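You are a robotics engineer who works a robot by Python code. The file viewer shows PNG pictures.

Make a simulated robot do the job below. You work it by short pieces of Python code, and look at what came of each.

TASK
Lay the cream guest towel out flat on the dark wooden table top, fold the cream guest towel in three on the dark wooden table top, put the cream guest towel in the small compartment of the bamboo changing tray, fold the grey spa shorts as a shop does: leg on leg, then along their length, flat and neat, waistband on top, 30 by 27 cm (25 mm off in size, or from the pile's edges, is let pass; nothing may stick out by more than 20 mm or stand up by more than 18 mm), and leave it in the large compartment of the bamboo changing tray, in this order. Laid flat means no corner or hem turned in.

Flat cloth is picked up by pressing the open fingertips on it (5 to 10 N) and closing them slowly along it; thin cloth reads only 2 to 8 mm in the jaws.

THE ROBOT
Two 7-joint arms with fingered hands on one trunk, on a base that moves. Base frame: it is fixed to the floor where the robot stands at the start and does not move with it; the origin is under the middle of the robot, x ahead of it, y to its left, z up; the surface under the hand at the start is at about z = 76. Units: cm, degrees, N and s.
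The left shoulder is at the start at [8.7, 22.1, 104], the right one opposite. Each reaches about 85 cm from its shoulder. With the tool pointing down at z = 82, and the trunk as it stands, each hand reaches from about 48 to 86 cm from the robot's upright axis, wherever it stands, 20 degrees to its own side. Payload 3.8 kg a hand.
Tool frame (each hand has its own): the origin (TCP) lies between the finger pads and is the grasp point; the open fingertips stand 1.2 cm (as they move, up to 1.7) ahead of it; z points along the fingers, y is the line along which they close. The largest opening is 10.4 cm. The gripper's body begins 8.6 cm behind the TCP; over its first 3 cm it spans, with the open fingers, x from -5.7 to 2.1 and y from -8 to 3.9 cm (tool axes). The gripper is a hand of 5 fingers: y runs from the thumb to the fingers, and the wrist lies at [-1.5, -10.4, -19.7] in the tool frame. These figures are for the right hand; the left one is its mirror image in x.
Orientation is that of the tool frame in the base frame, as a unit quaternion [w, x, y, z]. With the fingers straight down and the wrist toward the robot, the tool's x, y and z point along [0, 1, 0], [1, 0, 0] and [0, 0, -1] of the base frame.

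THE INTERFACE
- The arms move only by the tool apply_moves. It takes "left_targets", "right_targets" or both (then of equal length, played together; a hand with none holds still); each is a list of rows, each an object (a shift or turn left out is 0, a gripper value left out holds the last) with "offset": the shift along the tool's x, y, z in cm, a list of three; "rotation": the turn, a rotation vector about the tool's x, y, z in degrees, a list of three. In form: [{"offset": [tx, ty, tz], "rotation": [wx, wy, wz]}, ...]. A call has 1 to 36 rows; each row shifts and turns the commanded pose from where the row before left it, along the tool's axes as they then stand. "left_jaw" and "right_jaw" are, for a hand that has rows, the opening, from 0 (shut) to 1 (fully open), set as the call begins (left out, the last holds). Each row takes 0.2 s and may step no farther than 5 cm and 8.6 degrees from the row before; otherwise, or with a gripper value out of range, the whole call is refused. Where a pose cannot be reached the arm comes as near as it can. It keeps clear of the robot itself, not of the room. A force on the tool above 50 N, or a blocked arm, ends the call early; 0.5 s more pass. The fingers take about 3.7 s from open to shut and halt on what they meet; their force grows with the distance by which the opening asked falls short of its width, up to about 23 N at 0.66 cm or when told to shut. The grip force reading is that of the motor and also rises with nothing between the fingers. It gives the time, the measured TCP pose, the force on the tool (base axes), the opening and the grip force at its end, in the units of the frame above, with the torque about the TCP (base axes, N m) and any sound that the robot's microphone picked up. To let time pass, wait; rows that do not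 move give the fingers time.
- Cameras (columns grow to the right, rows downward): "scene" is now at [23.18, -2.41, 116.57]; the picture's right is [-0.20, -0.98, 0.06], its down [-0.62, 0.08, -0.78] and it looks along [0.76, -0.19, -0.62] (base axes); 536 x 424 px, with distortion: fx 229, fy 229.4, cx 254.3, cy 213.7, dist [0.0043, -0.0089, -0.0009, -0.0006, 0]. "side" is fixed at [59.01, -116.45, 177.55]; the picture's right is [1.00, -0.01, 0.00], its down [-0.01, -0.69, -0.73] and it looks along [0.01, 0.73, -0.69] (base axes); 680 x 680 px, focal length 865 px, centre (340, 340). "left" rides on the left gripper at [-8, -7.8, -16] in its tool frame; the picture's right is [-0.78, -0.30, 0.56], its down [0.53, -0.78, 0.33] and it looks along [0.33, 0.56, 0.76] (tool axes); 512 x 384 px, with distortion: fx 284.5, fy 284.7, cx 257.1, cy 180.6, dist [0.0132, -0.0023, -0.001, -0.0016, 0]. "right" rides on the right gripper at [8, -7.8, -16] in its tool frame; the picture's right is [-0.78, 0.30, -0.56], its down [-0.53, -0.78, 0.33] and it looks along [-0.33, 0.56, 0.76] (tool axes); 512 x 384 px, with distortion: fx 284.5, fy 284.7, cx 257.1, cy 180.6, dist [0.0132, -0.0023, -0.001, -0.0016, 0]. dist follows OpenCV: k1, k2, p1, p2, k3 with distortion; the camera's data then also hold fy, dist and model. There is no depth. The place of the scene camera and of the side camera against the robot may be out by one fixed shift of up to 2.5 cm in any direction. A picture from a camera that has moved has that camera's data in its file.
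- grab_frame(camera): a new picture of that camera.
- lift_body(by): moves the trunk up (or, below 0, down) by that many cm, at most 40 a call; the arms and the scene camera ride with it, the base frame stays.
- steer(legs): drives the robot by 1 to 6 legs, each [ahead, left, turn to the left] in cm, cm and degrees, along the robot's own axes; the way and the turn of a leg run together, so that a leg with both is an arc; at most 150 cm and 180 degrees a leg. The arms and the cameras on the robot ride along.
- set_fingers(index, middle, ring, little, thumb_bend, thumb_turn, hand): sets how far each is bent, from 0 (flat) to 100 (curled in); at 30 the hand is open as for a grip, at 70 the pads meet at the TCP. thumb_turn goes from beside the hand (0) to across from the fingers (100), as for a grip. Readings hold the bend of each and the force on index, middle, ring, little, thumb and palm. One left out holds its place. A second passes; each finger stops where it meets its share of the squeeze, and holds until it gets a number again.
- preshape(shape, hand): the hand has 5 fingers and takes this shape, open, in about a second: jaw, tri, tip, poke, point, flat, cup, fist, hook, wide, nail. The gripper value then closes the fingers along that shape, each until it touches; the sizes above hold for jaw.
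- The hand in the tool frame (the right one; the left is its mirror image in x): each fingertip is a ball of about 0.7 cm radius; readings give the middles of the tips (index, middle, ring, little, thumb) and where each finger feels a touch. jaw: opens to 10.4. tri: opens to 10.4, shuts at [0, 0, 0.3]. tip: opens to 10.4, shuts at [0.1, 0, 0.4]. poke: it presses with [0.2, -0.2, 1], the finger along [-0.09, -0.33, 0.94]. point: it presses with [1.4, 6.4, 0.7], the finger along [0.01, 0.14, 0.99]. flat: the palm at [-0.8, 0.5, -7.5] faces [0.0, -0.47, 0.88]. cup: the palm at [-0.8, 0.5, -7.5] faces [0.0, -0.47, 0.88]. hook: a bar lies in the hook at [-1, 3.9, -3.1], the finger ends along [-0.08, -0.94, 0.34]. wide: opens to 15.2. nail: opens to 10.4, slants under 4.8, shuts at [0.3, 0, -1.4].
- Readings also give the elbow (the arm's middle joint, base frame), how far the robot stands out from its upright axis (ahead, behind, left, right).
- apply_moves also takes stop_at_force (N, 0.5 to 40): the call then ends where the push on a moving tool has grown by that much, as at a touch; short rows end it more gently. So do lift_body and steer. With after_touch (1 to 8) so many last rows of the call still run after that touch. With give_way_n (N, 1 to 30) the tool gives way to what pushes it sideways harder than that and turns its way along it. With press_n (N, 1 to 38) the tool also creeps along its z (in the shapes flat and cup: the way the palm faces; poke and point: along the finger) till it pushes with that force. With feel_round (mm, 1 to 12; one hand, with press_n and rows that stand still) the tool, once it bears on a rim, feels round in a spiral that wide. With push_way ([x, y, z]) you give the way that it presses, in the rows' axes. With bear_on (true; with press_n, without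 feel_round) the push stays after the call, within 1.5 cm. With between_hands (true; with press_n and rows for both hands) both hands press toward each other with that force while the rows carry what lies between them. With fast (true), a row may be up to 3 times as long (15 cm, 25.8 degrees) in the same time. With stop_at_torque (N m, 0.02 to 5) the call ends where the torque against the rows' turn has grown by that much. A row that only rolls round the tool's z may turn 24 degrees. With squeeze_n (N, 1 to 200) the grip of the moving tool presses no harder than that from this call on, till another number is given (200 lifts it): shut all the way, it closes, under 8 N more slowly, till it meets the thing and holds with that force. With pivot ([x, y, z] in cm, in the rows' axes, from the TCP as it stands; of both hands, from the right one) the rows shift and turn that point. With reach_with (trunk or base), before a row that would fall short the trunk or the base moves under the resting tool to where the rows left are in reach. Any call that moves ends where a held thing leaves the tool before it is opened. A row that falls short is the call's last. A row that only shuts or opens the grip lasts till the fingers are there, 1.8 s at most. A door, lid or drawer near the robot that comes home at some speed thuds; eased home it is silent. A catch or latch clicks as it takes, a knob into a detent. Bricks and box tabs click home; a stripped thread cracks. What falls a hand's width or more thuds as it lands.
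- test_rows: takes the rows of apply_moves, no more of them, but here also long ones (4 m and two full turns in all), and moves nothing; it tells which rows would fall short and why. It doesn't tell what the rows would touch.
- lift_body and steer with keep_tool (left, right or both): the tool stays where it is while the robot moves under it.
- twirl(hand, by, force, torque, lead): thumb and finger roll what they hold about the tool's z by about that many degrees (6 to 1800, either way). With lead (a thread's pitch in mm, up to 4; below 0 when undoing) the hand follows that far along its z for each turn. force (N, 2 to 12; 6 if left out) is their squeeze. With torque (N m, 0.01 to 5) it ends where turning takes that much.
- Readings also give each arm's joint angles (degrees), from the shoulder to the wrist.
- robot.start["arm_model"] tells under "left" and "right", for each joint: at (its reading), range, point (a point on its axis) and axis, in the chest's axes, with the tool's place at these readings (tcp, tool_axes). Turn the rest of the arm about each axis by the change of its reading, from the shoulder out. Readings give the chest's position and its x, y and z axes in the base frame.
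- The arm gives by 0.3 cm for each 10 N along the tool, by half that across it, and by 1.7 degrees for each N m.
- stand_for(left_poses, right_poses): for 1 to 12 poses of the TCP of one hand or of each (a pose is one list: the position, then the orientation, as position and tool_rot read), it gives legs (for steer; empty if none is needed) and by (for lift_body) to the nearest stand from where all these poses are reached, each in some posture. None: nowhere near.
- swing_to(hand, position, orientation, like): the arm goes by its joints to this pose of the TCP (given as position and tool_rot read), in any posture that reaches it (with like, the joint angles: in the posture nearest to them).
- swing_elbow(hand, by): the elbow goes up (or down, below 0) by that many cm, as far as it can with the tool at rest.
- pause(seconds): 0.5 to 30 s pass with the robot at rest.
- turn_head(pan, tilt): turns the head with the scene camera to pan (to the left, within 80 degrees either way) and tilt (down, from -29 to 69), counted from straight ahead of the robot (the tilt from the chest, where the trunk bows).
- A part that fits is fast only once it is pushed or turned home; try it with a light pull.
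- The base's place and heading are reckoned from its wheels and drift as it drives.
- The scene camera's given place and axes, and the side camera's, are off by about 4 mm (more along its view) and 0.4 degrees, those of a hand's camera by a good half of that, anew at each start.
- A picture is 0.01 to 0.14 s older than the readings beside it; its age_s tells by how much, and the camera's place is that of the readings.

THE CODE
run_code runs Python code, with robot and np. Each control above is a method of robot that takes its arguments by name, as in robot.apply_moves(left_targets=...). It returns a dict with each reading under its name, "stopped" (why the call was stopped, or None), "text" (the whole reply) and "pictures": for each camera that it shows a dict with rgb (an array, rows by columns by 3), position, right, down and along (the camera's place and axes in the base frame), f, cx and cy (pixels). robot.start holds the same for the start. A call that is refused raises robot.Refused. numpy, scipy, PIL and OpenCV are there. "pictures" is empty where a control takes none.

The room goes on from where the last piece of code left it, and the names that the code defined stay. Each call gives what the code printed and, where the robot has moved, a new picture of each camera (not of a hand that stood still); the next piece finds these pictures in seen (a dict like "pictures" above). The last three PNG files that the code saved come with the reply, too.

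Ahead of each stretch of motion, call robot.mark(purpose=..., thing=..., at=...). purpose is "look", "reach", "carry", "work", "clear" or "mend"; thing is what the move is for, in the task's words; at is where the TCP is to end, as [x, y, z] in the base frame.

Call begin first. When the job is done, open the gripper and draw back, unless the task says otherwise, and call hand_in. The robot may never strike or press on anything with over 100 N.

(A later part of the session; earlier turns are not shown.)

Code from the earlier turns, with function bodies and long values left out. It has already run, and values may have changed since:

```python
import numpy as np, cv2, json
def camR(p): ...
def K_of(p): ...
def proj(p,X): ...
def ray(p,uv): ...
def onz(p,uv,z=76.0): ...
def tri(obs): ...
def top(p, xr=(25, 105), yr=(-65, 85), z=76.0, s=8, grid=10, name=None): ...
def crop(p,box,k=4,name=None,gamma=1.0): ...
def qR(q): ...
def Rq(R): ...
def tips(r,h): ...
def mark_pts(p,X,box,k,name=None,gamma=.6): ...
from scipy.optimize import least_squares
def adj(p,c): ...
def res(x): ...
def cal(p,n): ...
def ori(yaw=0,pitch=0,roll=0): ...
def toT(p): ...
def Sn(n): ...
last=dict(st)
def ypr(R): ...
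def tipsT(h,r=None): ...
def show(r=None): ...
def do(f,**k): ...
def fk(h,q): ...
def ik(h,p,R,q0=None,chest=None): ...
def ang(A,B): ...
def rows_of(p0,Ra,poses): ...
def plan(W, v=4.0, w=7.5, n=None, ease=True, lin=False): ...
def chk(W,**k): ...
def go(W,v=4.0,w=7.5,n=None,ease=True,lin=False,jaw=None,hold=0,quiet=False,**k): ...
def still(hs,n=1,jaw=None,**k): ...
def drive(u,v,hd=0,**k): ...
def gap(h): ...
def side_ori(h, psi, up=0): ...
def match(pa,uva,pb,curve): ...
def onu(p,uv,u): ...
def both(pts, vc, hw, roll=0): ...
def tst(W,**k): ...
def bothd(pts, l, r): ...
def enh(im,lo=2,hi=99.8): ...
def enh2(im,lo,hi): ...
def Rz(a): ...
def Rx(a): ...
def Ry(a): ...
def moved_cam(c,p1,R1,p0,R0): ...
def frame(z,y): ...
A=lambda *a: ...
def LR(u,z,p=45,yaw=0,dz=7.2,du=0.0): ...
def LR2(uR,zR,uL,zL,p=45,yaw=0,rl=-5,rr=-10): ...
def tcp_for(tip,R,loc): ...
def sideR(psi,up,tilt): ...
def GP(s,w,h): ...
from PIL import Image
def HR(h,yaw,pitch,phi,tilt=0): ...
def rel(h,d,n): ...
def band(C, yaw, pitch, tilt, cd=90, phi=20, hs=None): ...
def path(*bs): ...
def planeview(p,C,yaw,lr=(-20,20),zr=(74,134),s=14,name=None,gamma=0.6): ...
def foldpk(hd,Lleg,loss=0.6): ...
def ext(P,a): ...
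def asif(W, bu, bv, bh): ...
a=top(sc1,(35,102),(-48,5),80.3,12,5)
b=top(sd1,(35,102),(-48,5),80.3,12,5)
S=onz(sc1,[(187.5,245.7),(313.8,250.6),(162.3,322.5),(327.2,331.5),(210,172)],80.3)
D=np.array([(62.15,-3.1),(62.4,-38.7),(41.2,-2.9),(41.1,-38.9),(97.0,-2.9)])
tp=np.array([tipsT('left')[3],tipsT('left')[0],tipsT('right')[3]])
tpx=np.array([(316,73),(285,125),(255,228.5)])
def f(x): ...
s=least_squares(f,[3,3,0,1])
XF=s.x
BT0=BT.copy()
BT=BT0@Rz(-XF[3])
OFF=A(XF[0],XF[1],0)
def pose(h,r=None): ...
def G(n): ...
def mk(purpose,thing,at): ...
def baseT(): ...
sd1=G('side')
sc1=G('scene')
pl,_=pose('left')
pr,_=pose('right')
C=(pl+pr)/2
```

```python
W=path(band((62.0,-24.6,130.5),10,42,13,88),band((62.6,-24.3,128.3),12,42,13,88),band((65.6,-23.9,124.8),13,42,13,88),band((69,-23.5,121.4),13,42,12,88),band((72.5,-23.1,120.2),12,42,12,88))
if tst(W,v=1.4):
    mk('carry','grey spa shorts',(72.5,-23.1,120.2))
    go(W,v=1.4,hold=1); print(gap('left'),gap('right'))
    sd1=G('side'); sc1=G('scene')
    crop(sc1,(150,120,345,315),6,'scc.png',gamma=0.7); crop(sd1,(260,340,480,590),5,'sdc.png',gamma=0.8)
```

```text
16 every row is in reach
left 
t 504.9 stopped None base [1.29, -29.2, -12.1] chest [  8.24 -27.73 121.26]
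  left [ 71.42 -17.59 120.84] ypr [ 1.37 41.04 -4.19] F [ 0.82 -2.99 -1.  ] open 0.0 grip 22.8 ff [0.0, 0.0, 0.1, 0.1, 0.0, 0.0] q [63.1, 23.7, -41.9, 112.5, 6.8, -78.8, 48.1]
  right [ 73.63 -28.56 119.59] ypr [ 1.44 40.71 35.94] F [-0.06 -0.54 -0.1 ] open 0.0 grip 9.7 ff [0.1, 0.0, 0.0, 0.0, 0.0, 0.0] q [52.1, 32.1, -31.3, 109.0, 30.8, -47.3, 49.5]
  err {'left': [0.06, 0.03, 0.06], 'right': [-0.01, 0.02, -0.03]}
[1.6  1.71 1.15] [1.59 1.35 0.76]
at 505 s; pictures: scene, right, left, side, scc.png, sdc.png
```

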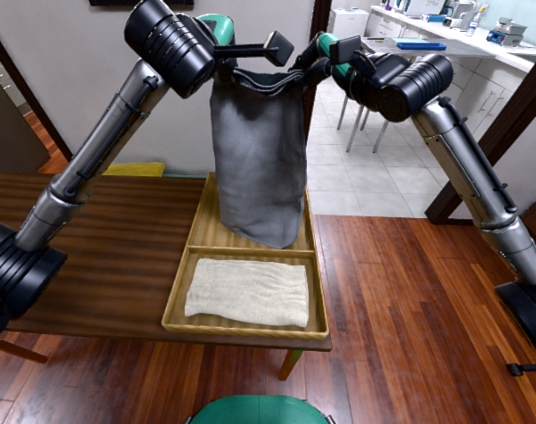

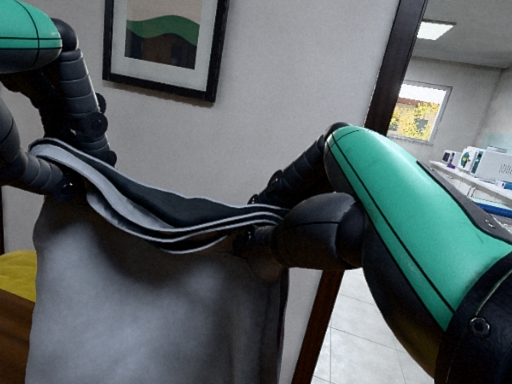

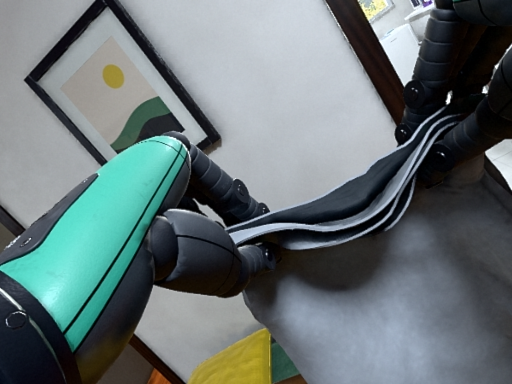

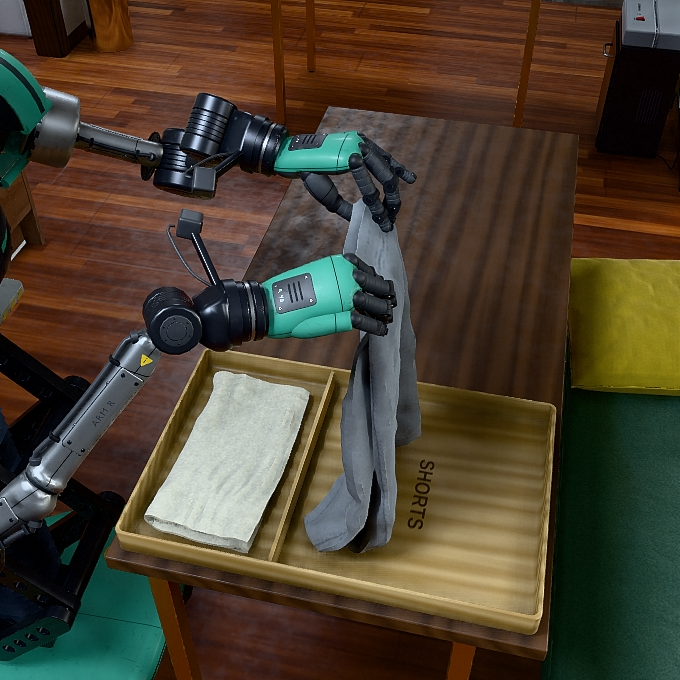

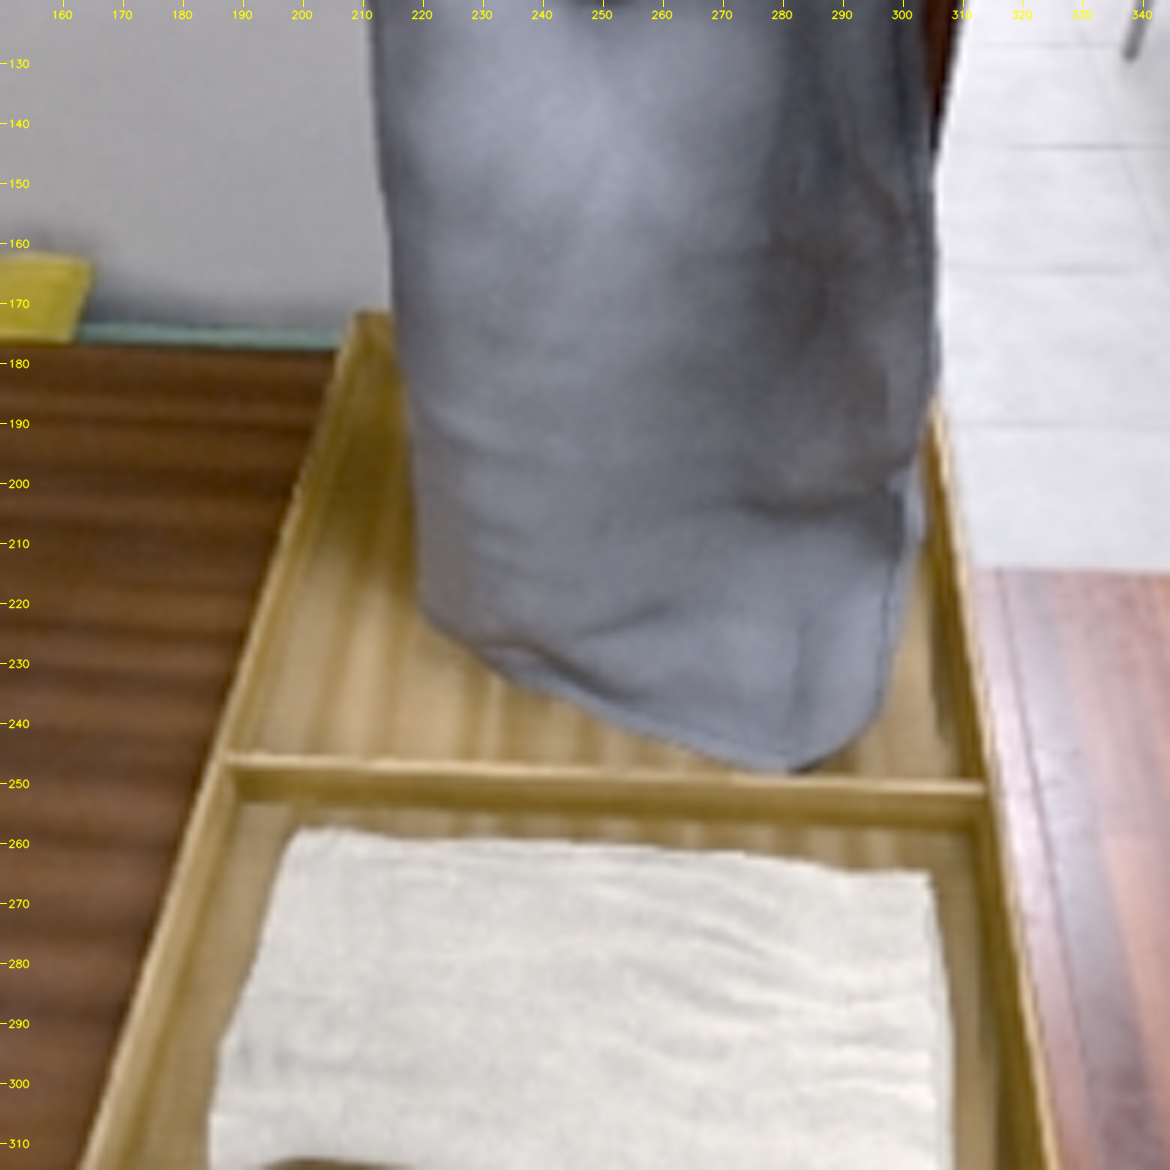

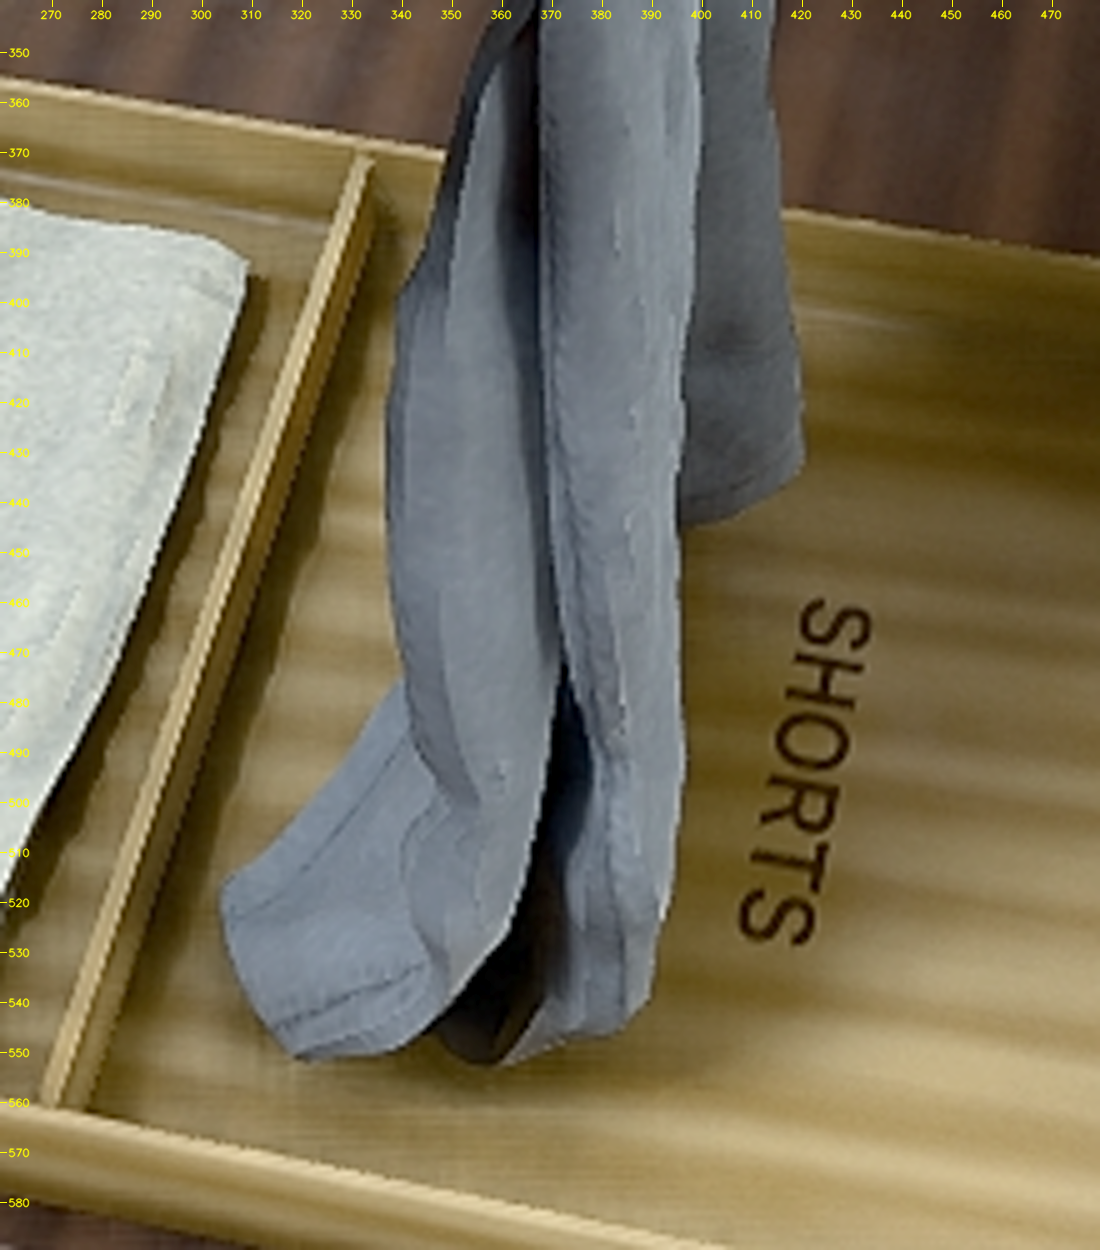

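```python
W=path(band((71.3,-23.3,121.9),16,42,12,88),band((68.8,-23.8,122.6),27,42,12,88))
if tst(W,v=1.2,w=3):
    mk('work','grey spa shorts',(68.8,-23.8,122.6))
    go(W,v=1.2,w=3,hold=2); print(gap('left'),gap('right'))
    sd1=G('side'); sc1=G('scene')
    crop(sc1,(150,120,345,315),6,'scc.png',gamma=0.7); crop(sd1,(260,340,480,590),5,'sdc.png',gamma=0.8)
```

```text
8 every row is in reach
left 
t 508.8 stopped None base [1.29, -29.2, -12.1] chest [  8.23 -27.72 121.26]
  left [ 66.21 -18.85 123.17] ypr [16.43 40.56 -3.89] F [ 1.1  -2.91 -1.1 ] open 0.0 grip 22.5 ff [0.0, 0.1, 0.0, 0.0, 0.1, 0.0] q [69.8, 15.4, -48.7, 115.6, -5.9, -103.6, 54.7]
  right [ 71.31 -28.81 122.03] ypr [16.19 40.81 36.33] F [-0.61 -0.06 -0.1 ] open 0.0 grip 10.1 ff [0.1, 0.0, 0.0, 0.0, 0.0, 0.1] q [57.5, 39.7, -32.5, 105.3, 63.4, -40.3, 29.4]
  err {'left': [-0.06, -0.05, -0.01], 'right': [-0.01, -0.01, 0.01]}
[1.6  1.71 1.15] [1.61 1.27 0.78]
at 509 s; pictures: scene, right, left, side, scc.png, sdc.png
```

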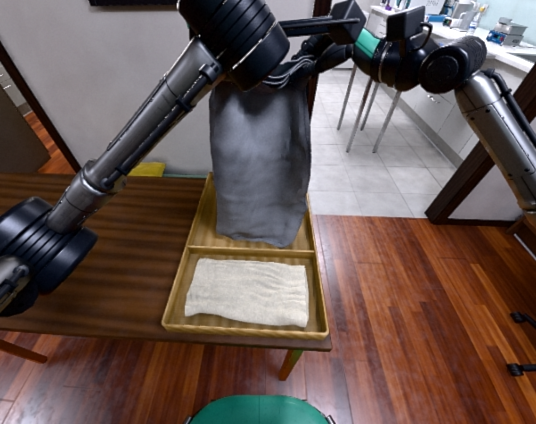

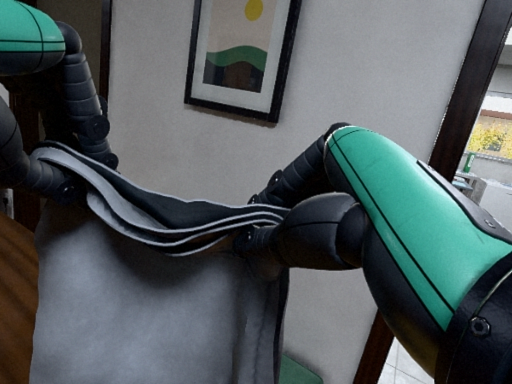

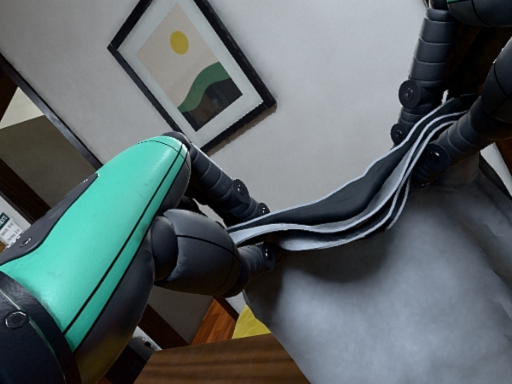

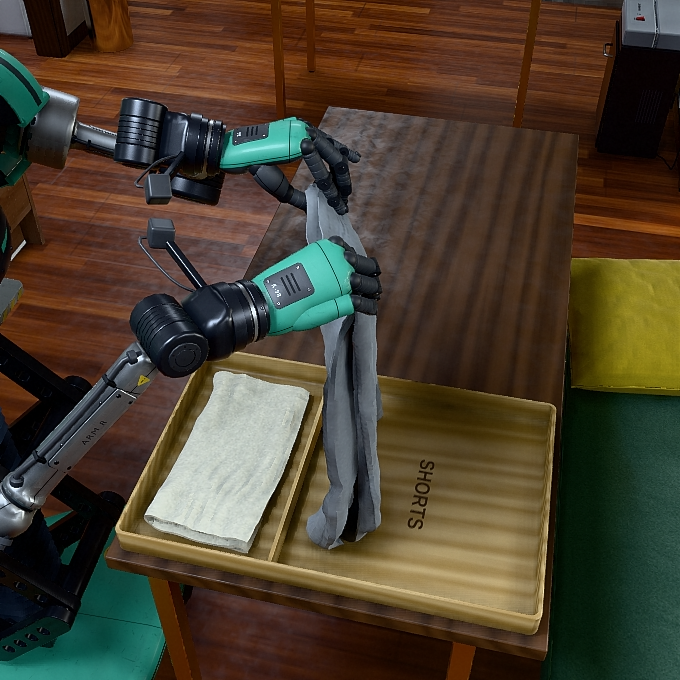

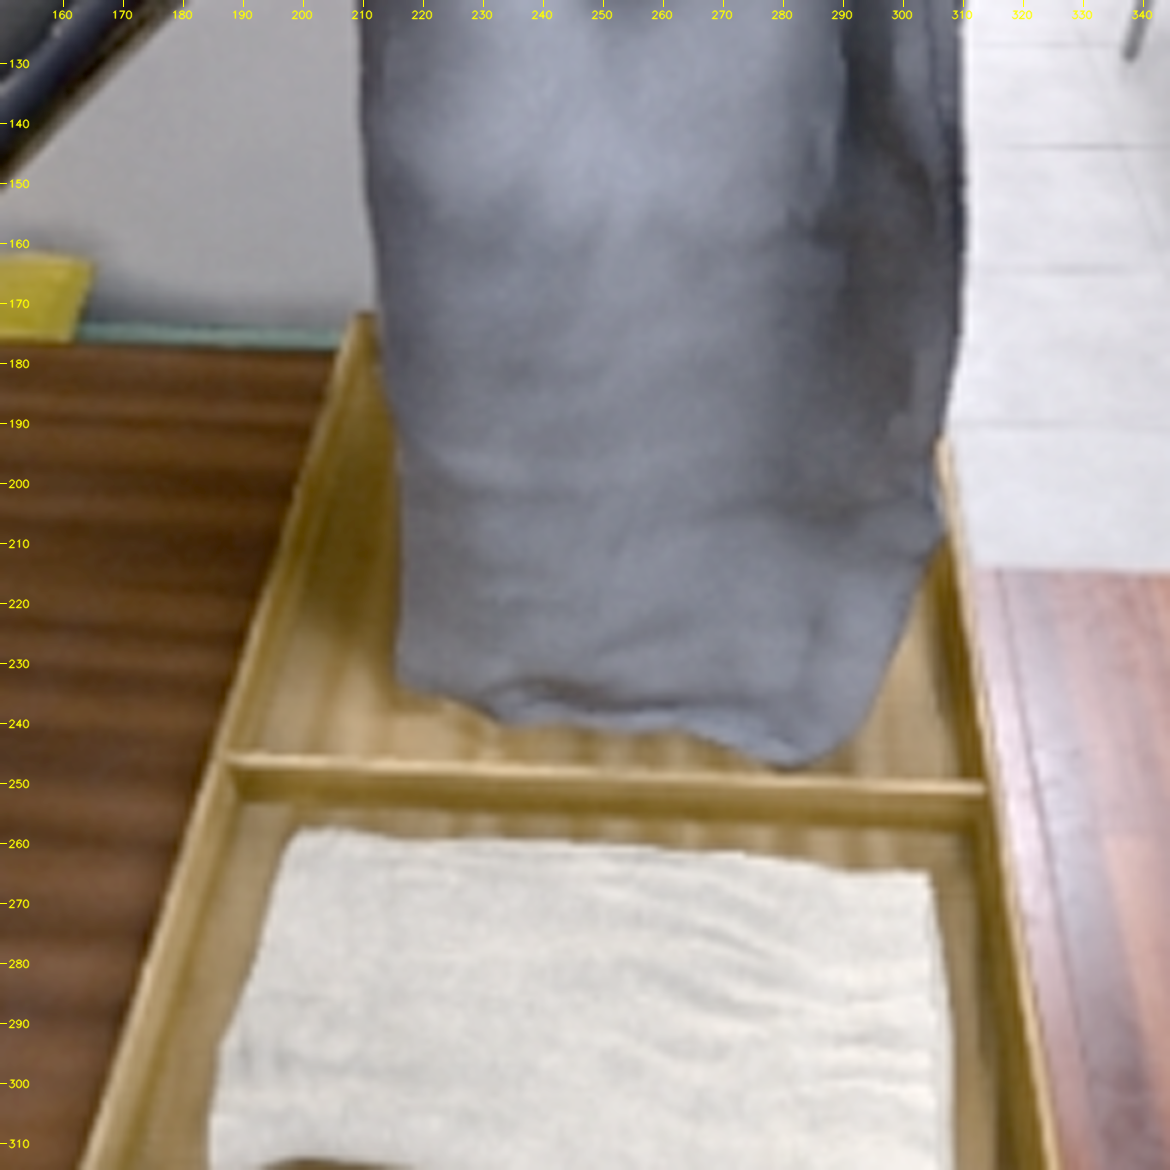

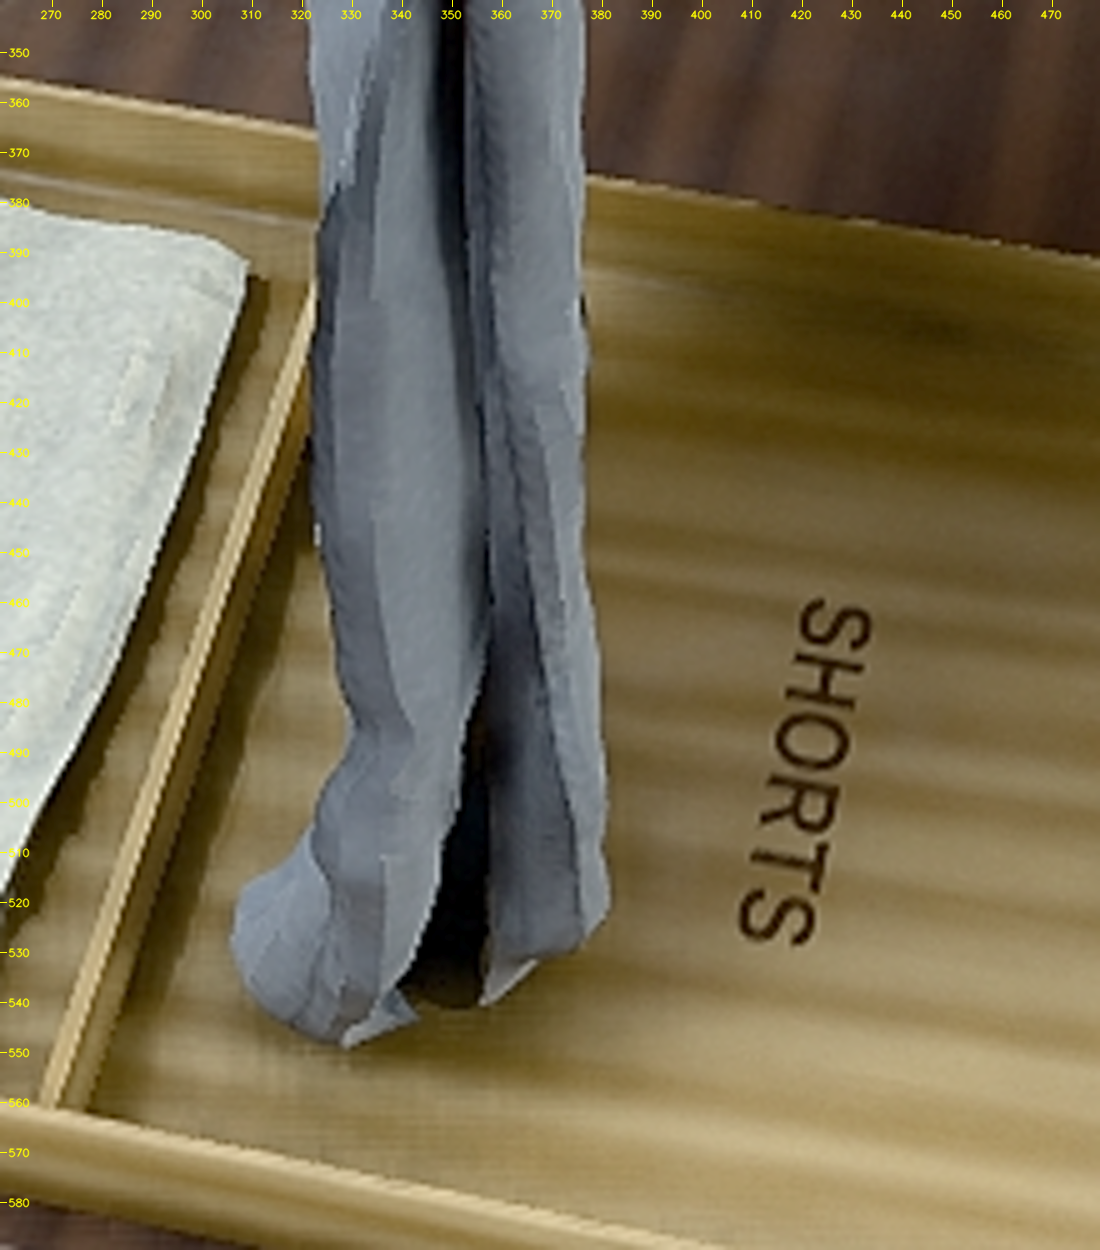

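```python
W=path(band((71,-23.5,120.4),25,42,12,88),band((74.8,-23.0,118),19,42,12,88),band((79,-22.5,114.5),13,42,11,88))
if tst(W,v=1.4,w=3):
    mk('work','grey spa shorts',(79,-22.5,114.5))
    go(W,v=1.4,w=3,hold=1); print(gap('left'),gap('right'))
    sd1=G('side'); sc1=G('scene')
    crop(sc1,(170,140,325,270),7,'scc.png',gamma=0.7); crop(sd1,(260,360,480,590),5,'sdc.png',gamma=0.8)
    a=top(sc1,(58,100),(-42,0),77.5,16,5); b=top(sd1,(58,100),(-42,0),77.5,16,5)
    Image.fromarray(np.hstack([a,b])).save('tops.png')
```

```text
13 every row is in reach
left 
t 514.5 stopped None base [1.29, -29.2, -12.1] chest [  8.25 -27.73 121.19]
  left [ 77.83 -17.03 115.03] ypr [ 3.25 41.51 -5.02] F [ 0.58 -3.26 -0.7 ] open 0.0 grip 22.7 ff [0.0, 0.0, 0.1, 0.0, 0.1, 0.1] q [61.7, 22.9, -46.3, 99.2, 1.8, -65.3, 52.9]
  right [ 80.32 -28.07 114.03] ypr [ 3.18 41.31 34.22] F [-0.28 -0.49  0.  ] open 0.0 grip 10.5 ff [0.0, 0.1, 0.1, 0.1, 0.0, 0.0] q [53.4, 26.5, -34.4, 91.4, 33.9, -34.7, 38.7]
  err {'left': [0.08, 0.0, 0.05], 'right': [0.08, -0.1, 0.01]}
[1.6  1.71 1.15] [1.62 1.32 0.79]
at 515 s; pictures: scene, right, left, side, scc.png, sdc.png, tops.png
```

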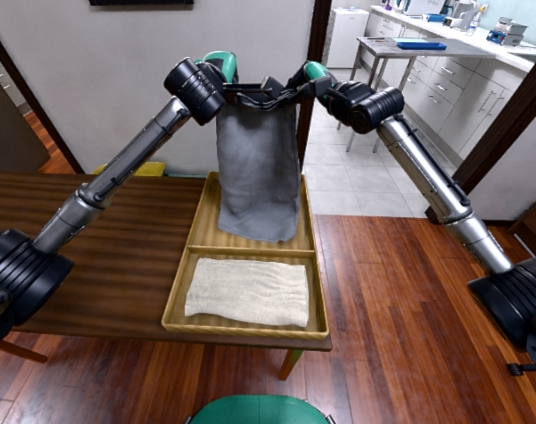

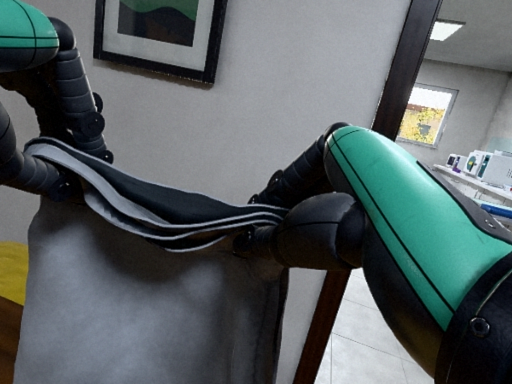

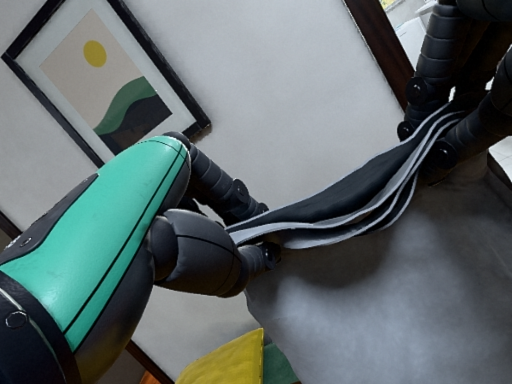

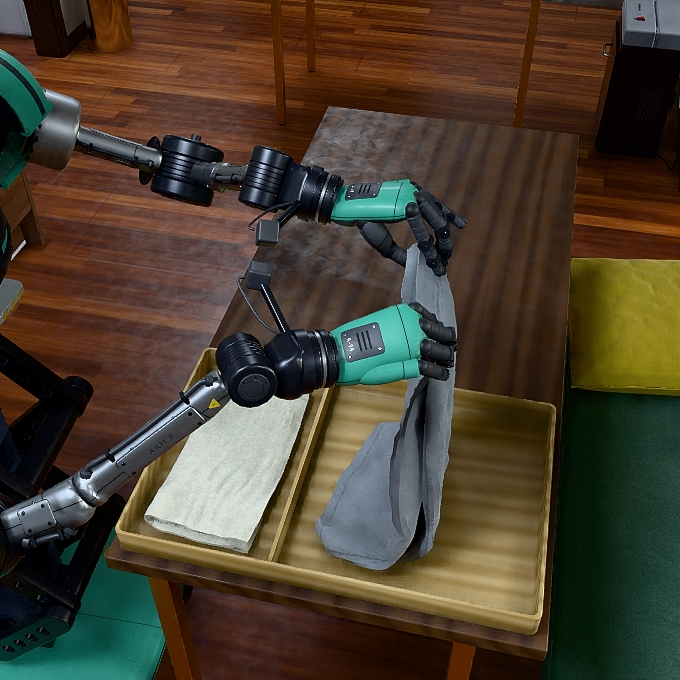

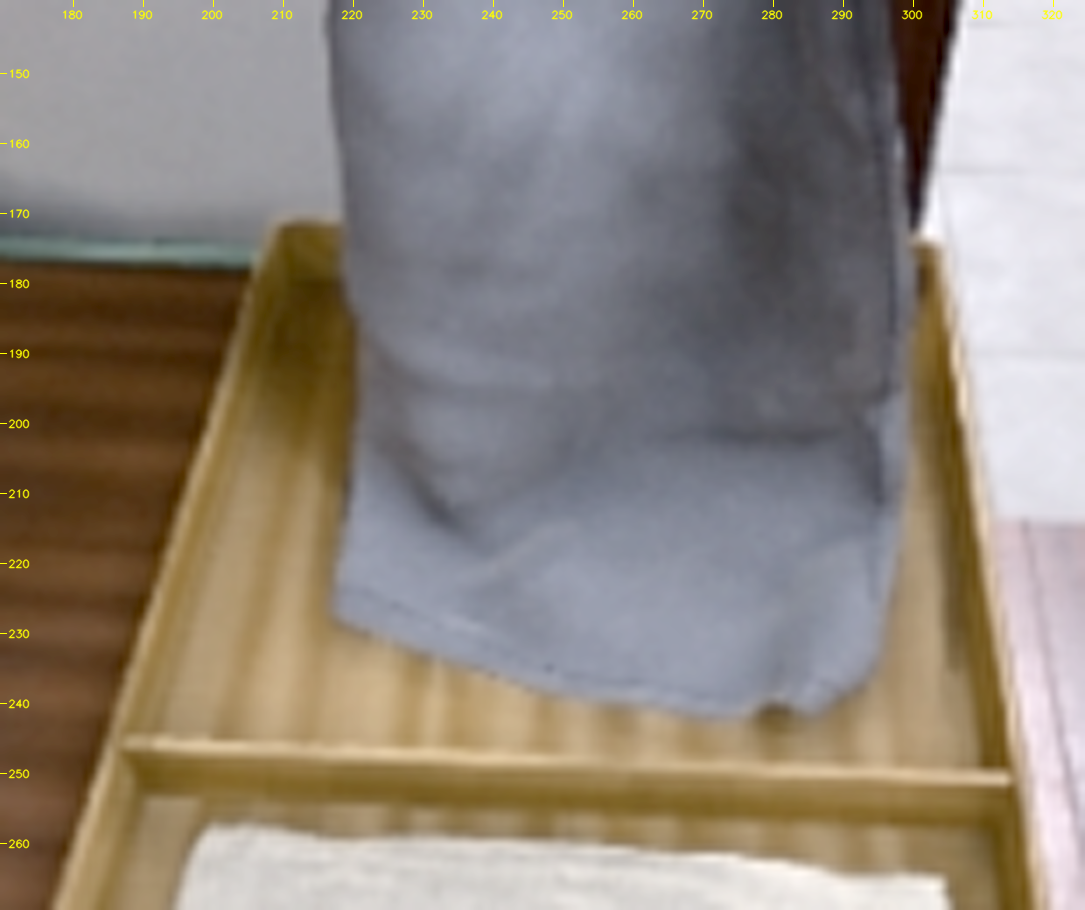

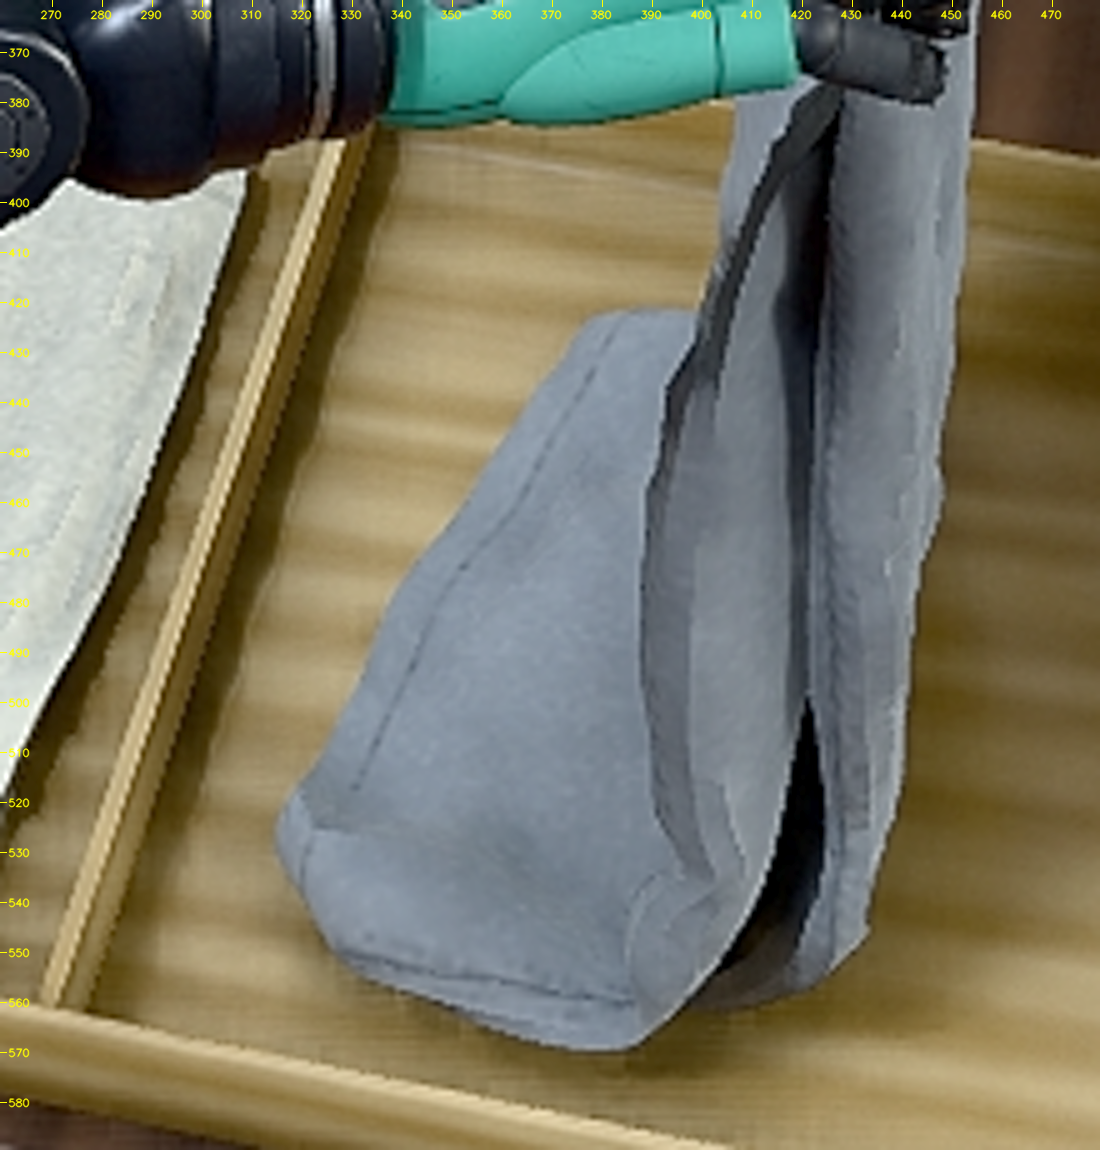

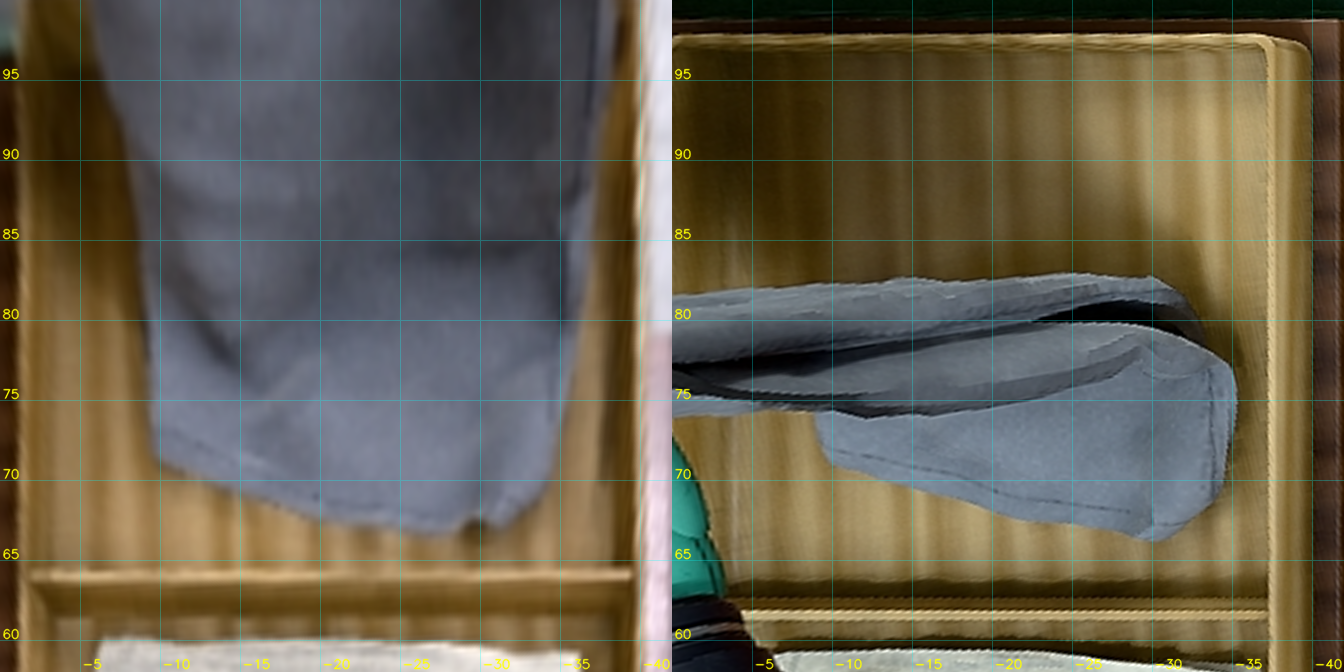

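```python
W=path(band((84.6,-21.2,108.4),6,43,10,88),band((89.3,-19.2,103.2),-1,45,7,88))
if tst(W,v=1.8,w=3):
    mk('work','grey spa shorts',(89.3,-19.2,103.2))
    go(W,v=1.8,w=3,hold=1); print(gap('left'),gap('right'))
    sd1=G('side'); sc1=G('scene')
    crop(sc1,(170,120,325,270),7,'scc.png',gamma=0.7); crop(sd1,(300,370,560,620),4,'sdc.png',gamma=0.8)
    a=top(sc1,(58,100),(-42,0),77.7,16,5); b=top(sd1,(58,100),(-42,0),77.7,16,5)
    Image.fromarray(np.hstack([a,b])).save('tops.png')
```

```text
12 every row is in reach
left 
t 517.9 stopped None base [1.29, -29.2, -12.1] chest [  8.24 -27.71 121.23]
  left [ 89.42 -13.67 103.23] ypr [ -7.53  44.28 -10.82] F [ 0.63 -3.46 -0.4 ] open 0.0 grip 23.0 ff [0.0, 0.1, 0.0, 0.0, 0.0, 0.0] q [65.8, 20.9, -54.8, 58.5, 20.4, -15.1, 42.4]
  right [ 89.12 -24.77 103.09] ypr [-7.5  44.65 29.58] F [-0.35 -0.61 -0.2 ] open 0.0 grip 10.4 ff [0.0, 0.1, 0.1, 0.0, 0.0, 0.0] q [50.7, -0.1, -23.4, 60.3, -7.9, -19.2, 45.0]
  err {'left': [0.0, -0.1, -0.06], 'right': [-0.06, 0.06, -0.02]}
[1.6  1.67 1.15] [1.77 1.32 0.79]
at 518 s; pictures: scene, right, left, side, scc.png, sdc.png, tops.png
```

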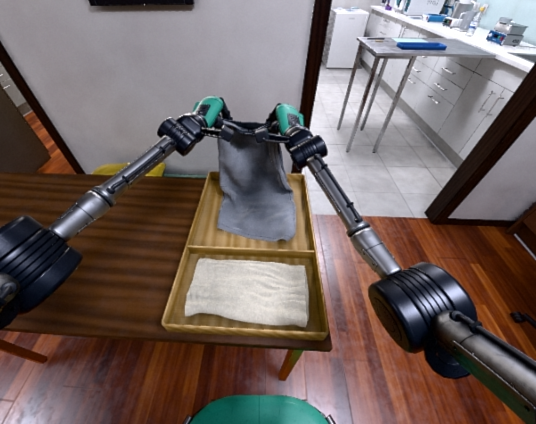

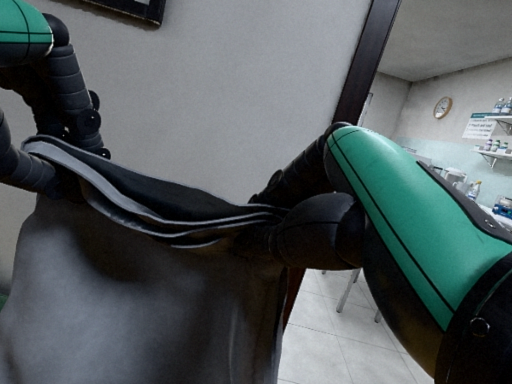

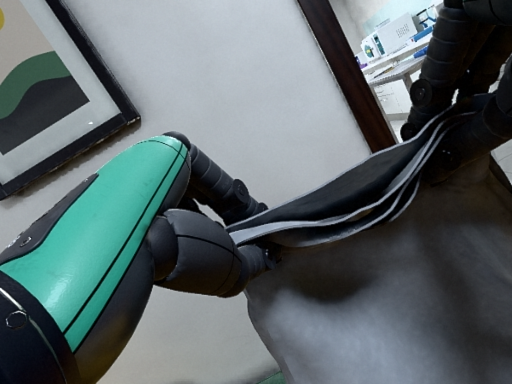

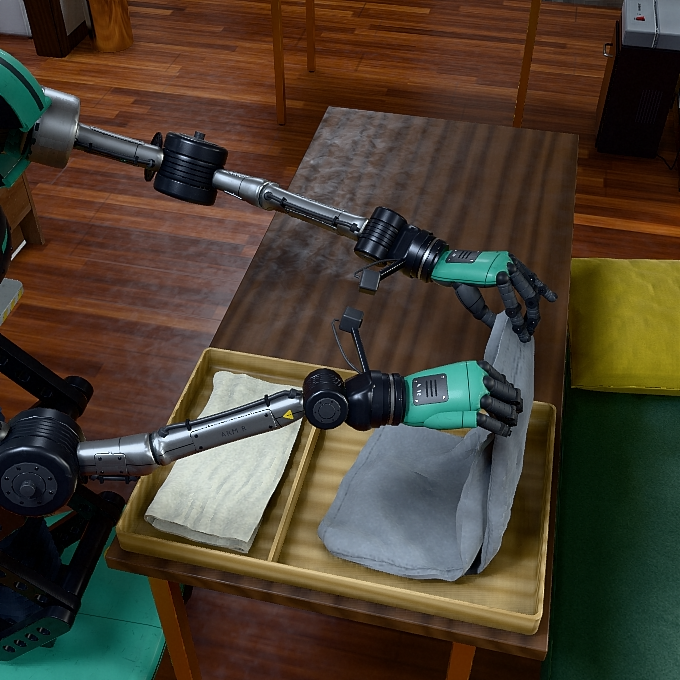

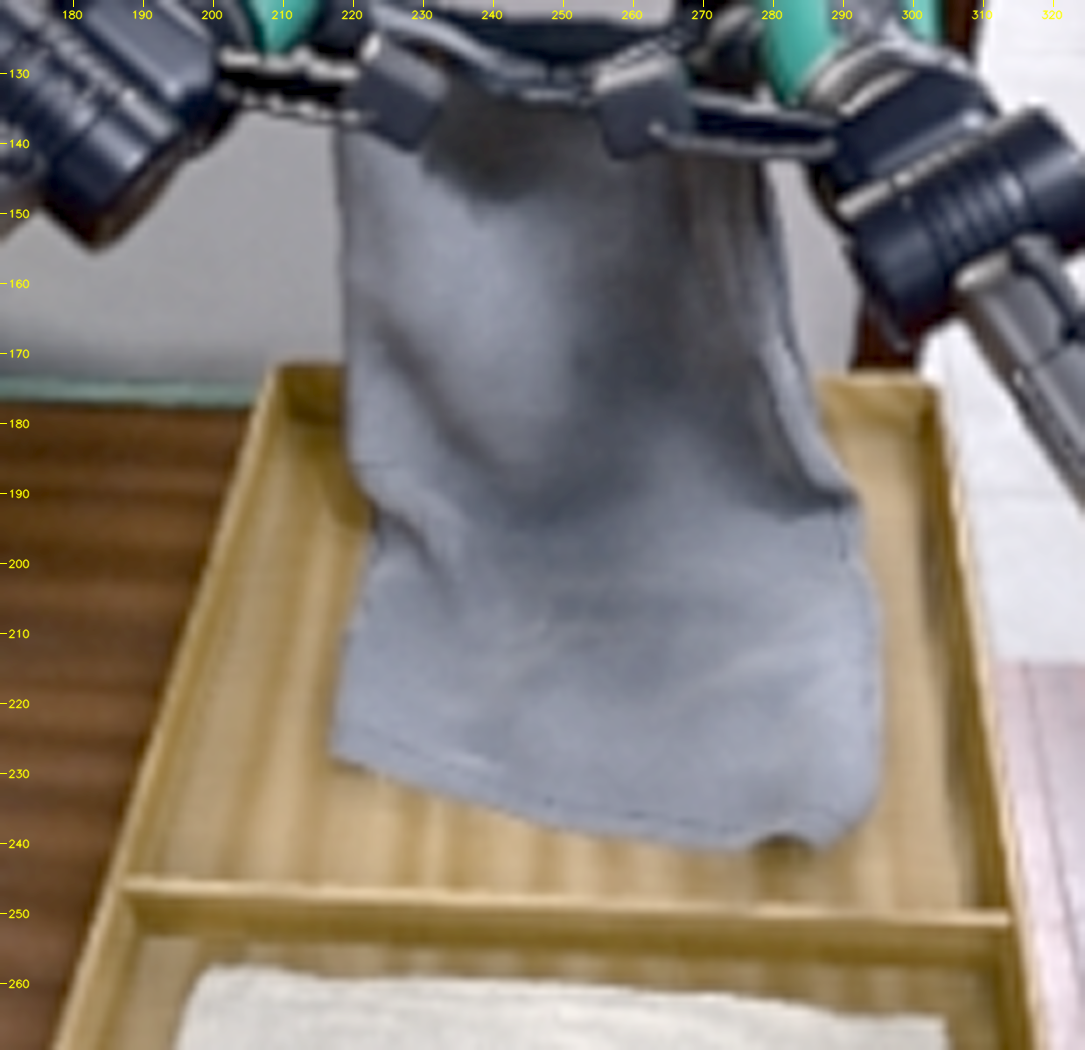

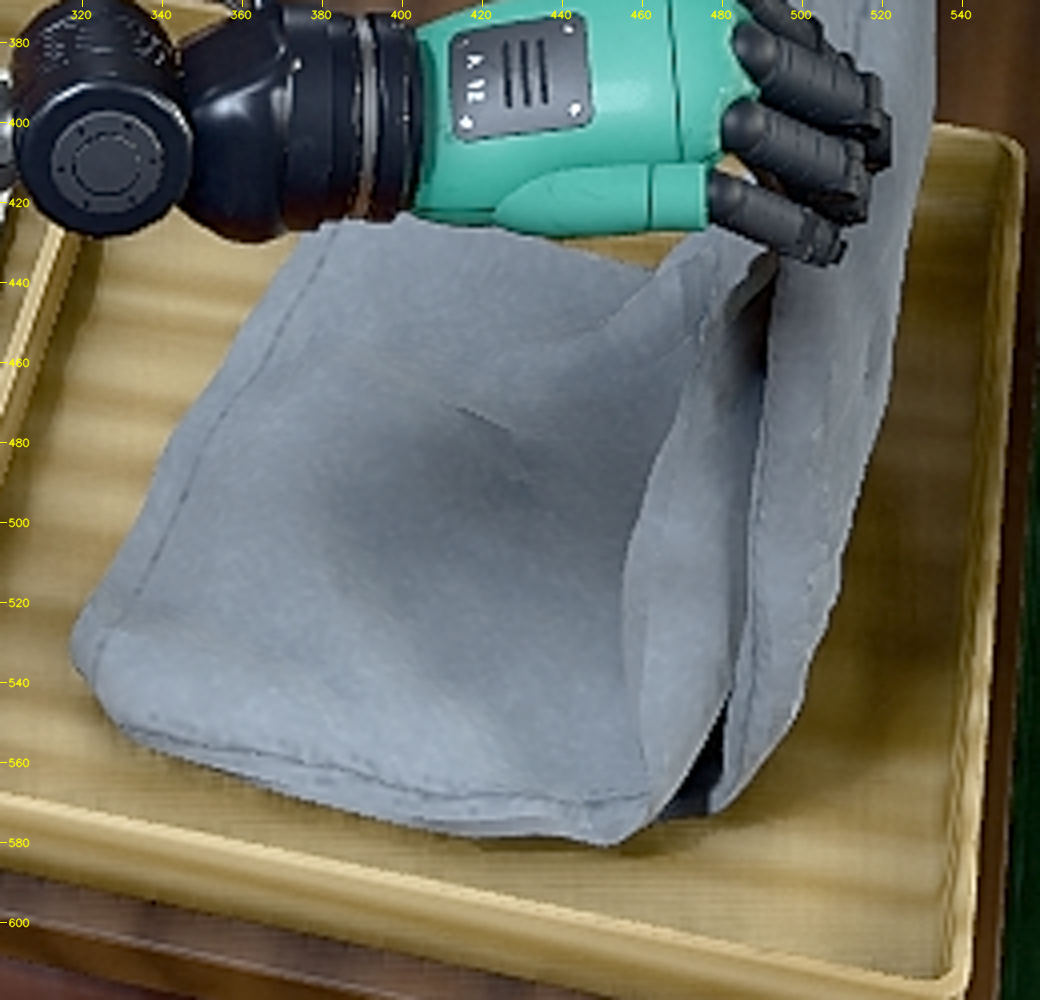

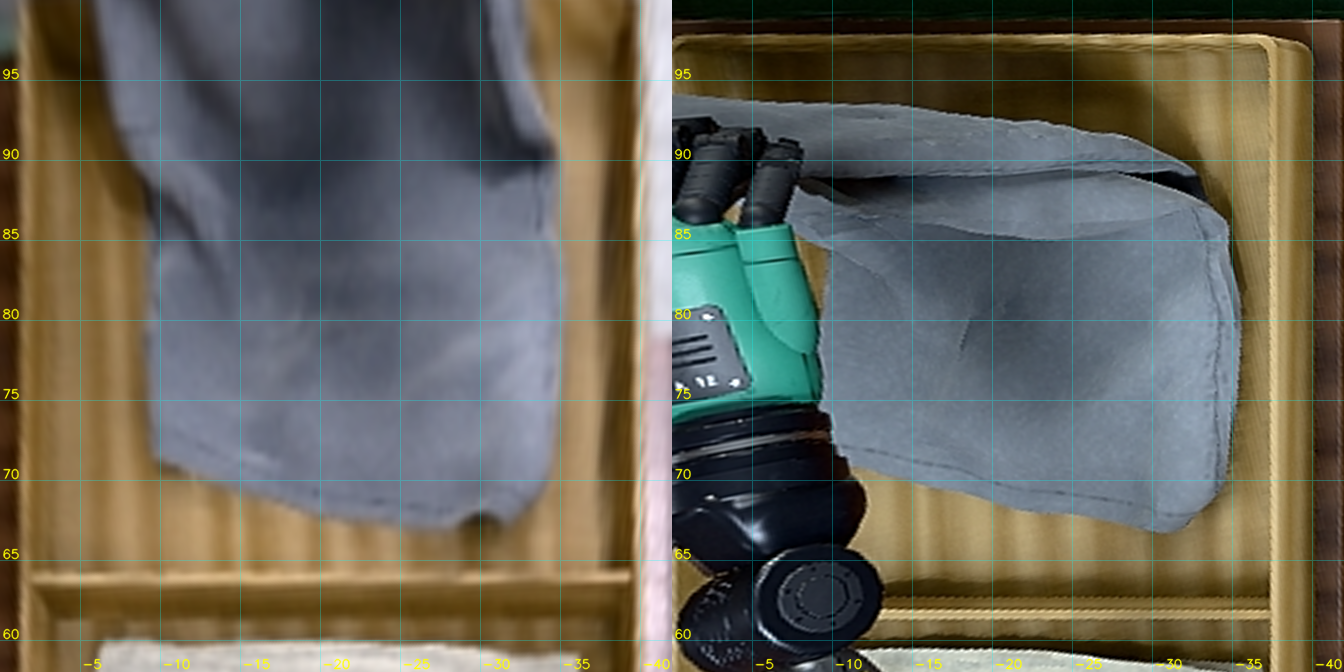

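```python
W=path(band((86.3,-18.2,98.3),-2,45,5,75),band((81,-17.6,91.5),-1,44,3,55),band((77.3,-17.3,86.2),0,42,2,40))
if tst(W,v=1.8,w=3):
    mk('work','grey spa shorts',(77.3,-17.3,86.2))
    go(W,v=1.8,w=3,hold=1); print(gap('left'),gap('right'))
    sd1=G('side'); sc1=G('scene')
    crop(sc1,(170,140,325,270),7,'scc.png',gamma=0.7); crop(sd1,(300,370,560,620),4,'sdc.png',gamma=0.8)
    a=top(sc1,(58,100),(-42,0),78.5,16,5); b=top(sd1,(58,100),(-42,0),78.5,16,5)
    Image.fromarray(np.hstack([a,b])).save('tops.png')
```

```text
14 every row is in reach
left 
t 522.6 stopped None base [1.29, -29.2, -12.1] chest [  8.22 -27.71 121.23]
  left [ 77.72 -11.61  85.98] ypr [ -2.11  42.16 -16.93] F [ 0.47 -2.88  0.3 ] open 0.0 grip 23.3 ff [0.1, 0.0, 0.0, 0.1, 0.1, 0.0] q [28.3, 20.9, -31.3, 75.9, 0.8, -8.1, 41.5]
  right [ 76.87 -22.79  86.48] ypr [-2.23 42.17 23.06] F [-0.35 -0.61  0.  ] open 0.0 grip 10.1 ff [0.0, 0.0, 0.0, 0.1, 0.0, 0.0] q [22.1, -2.6, -22.2, 75.3, -35.9, -13.7, 57.7]
  err {'left': [-0.04, 0.08, -0.03], 'right': [0.03, 0.12, 0.09]}
[1.6  1.69 1.15] [1.62 1.32 0.79]
at 523 s; pictures: scene, right, left, side, scc.png, sdc.png, tops.png
```

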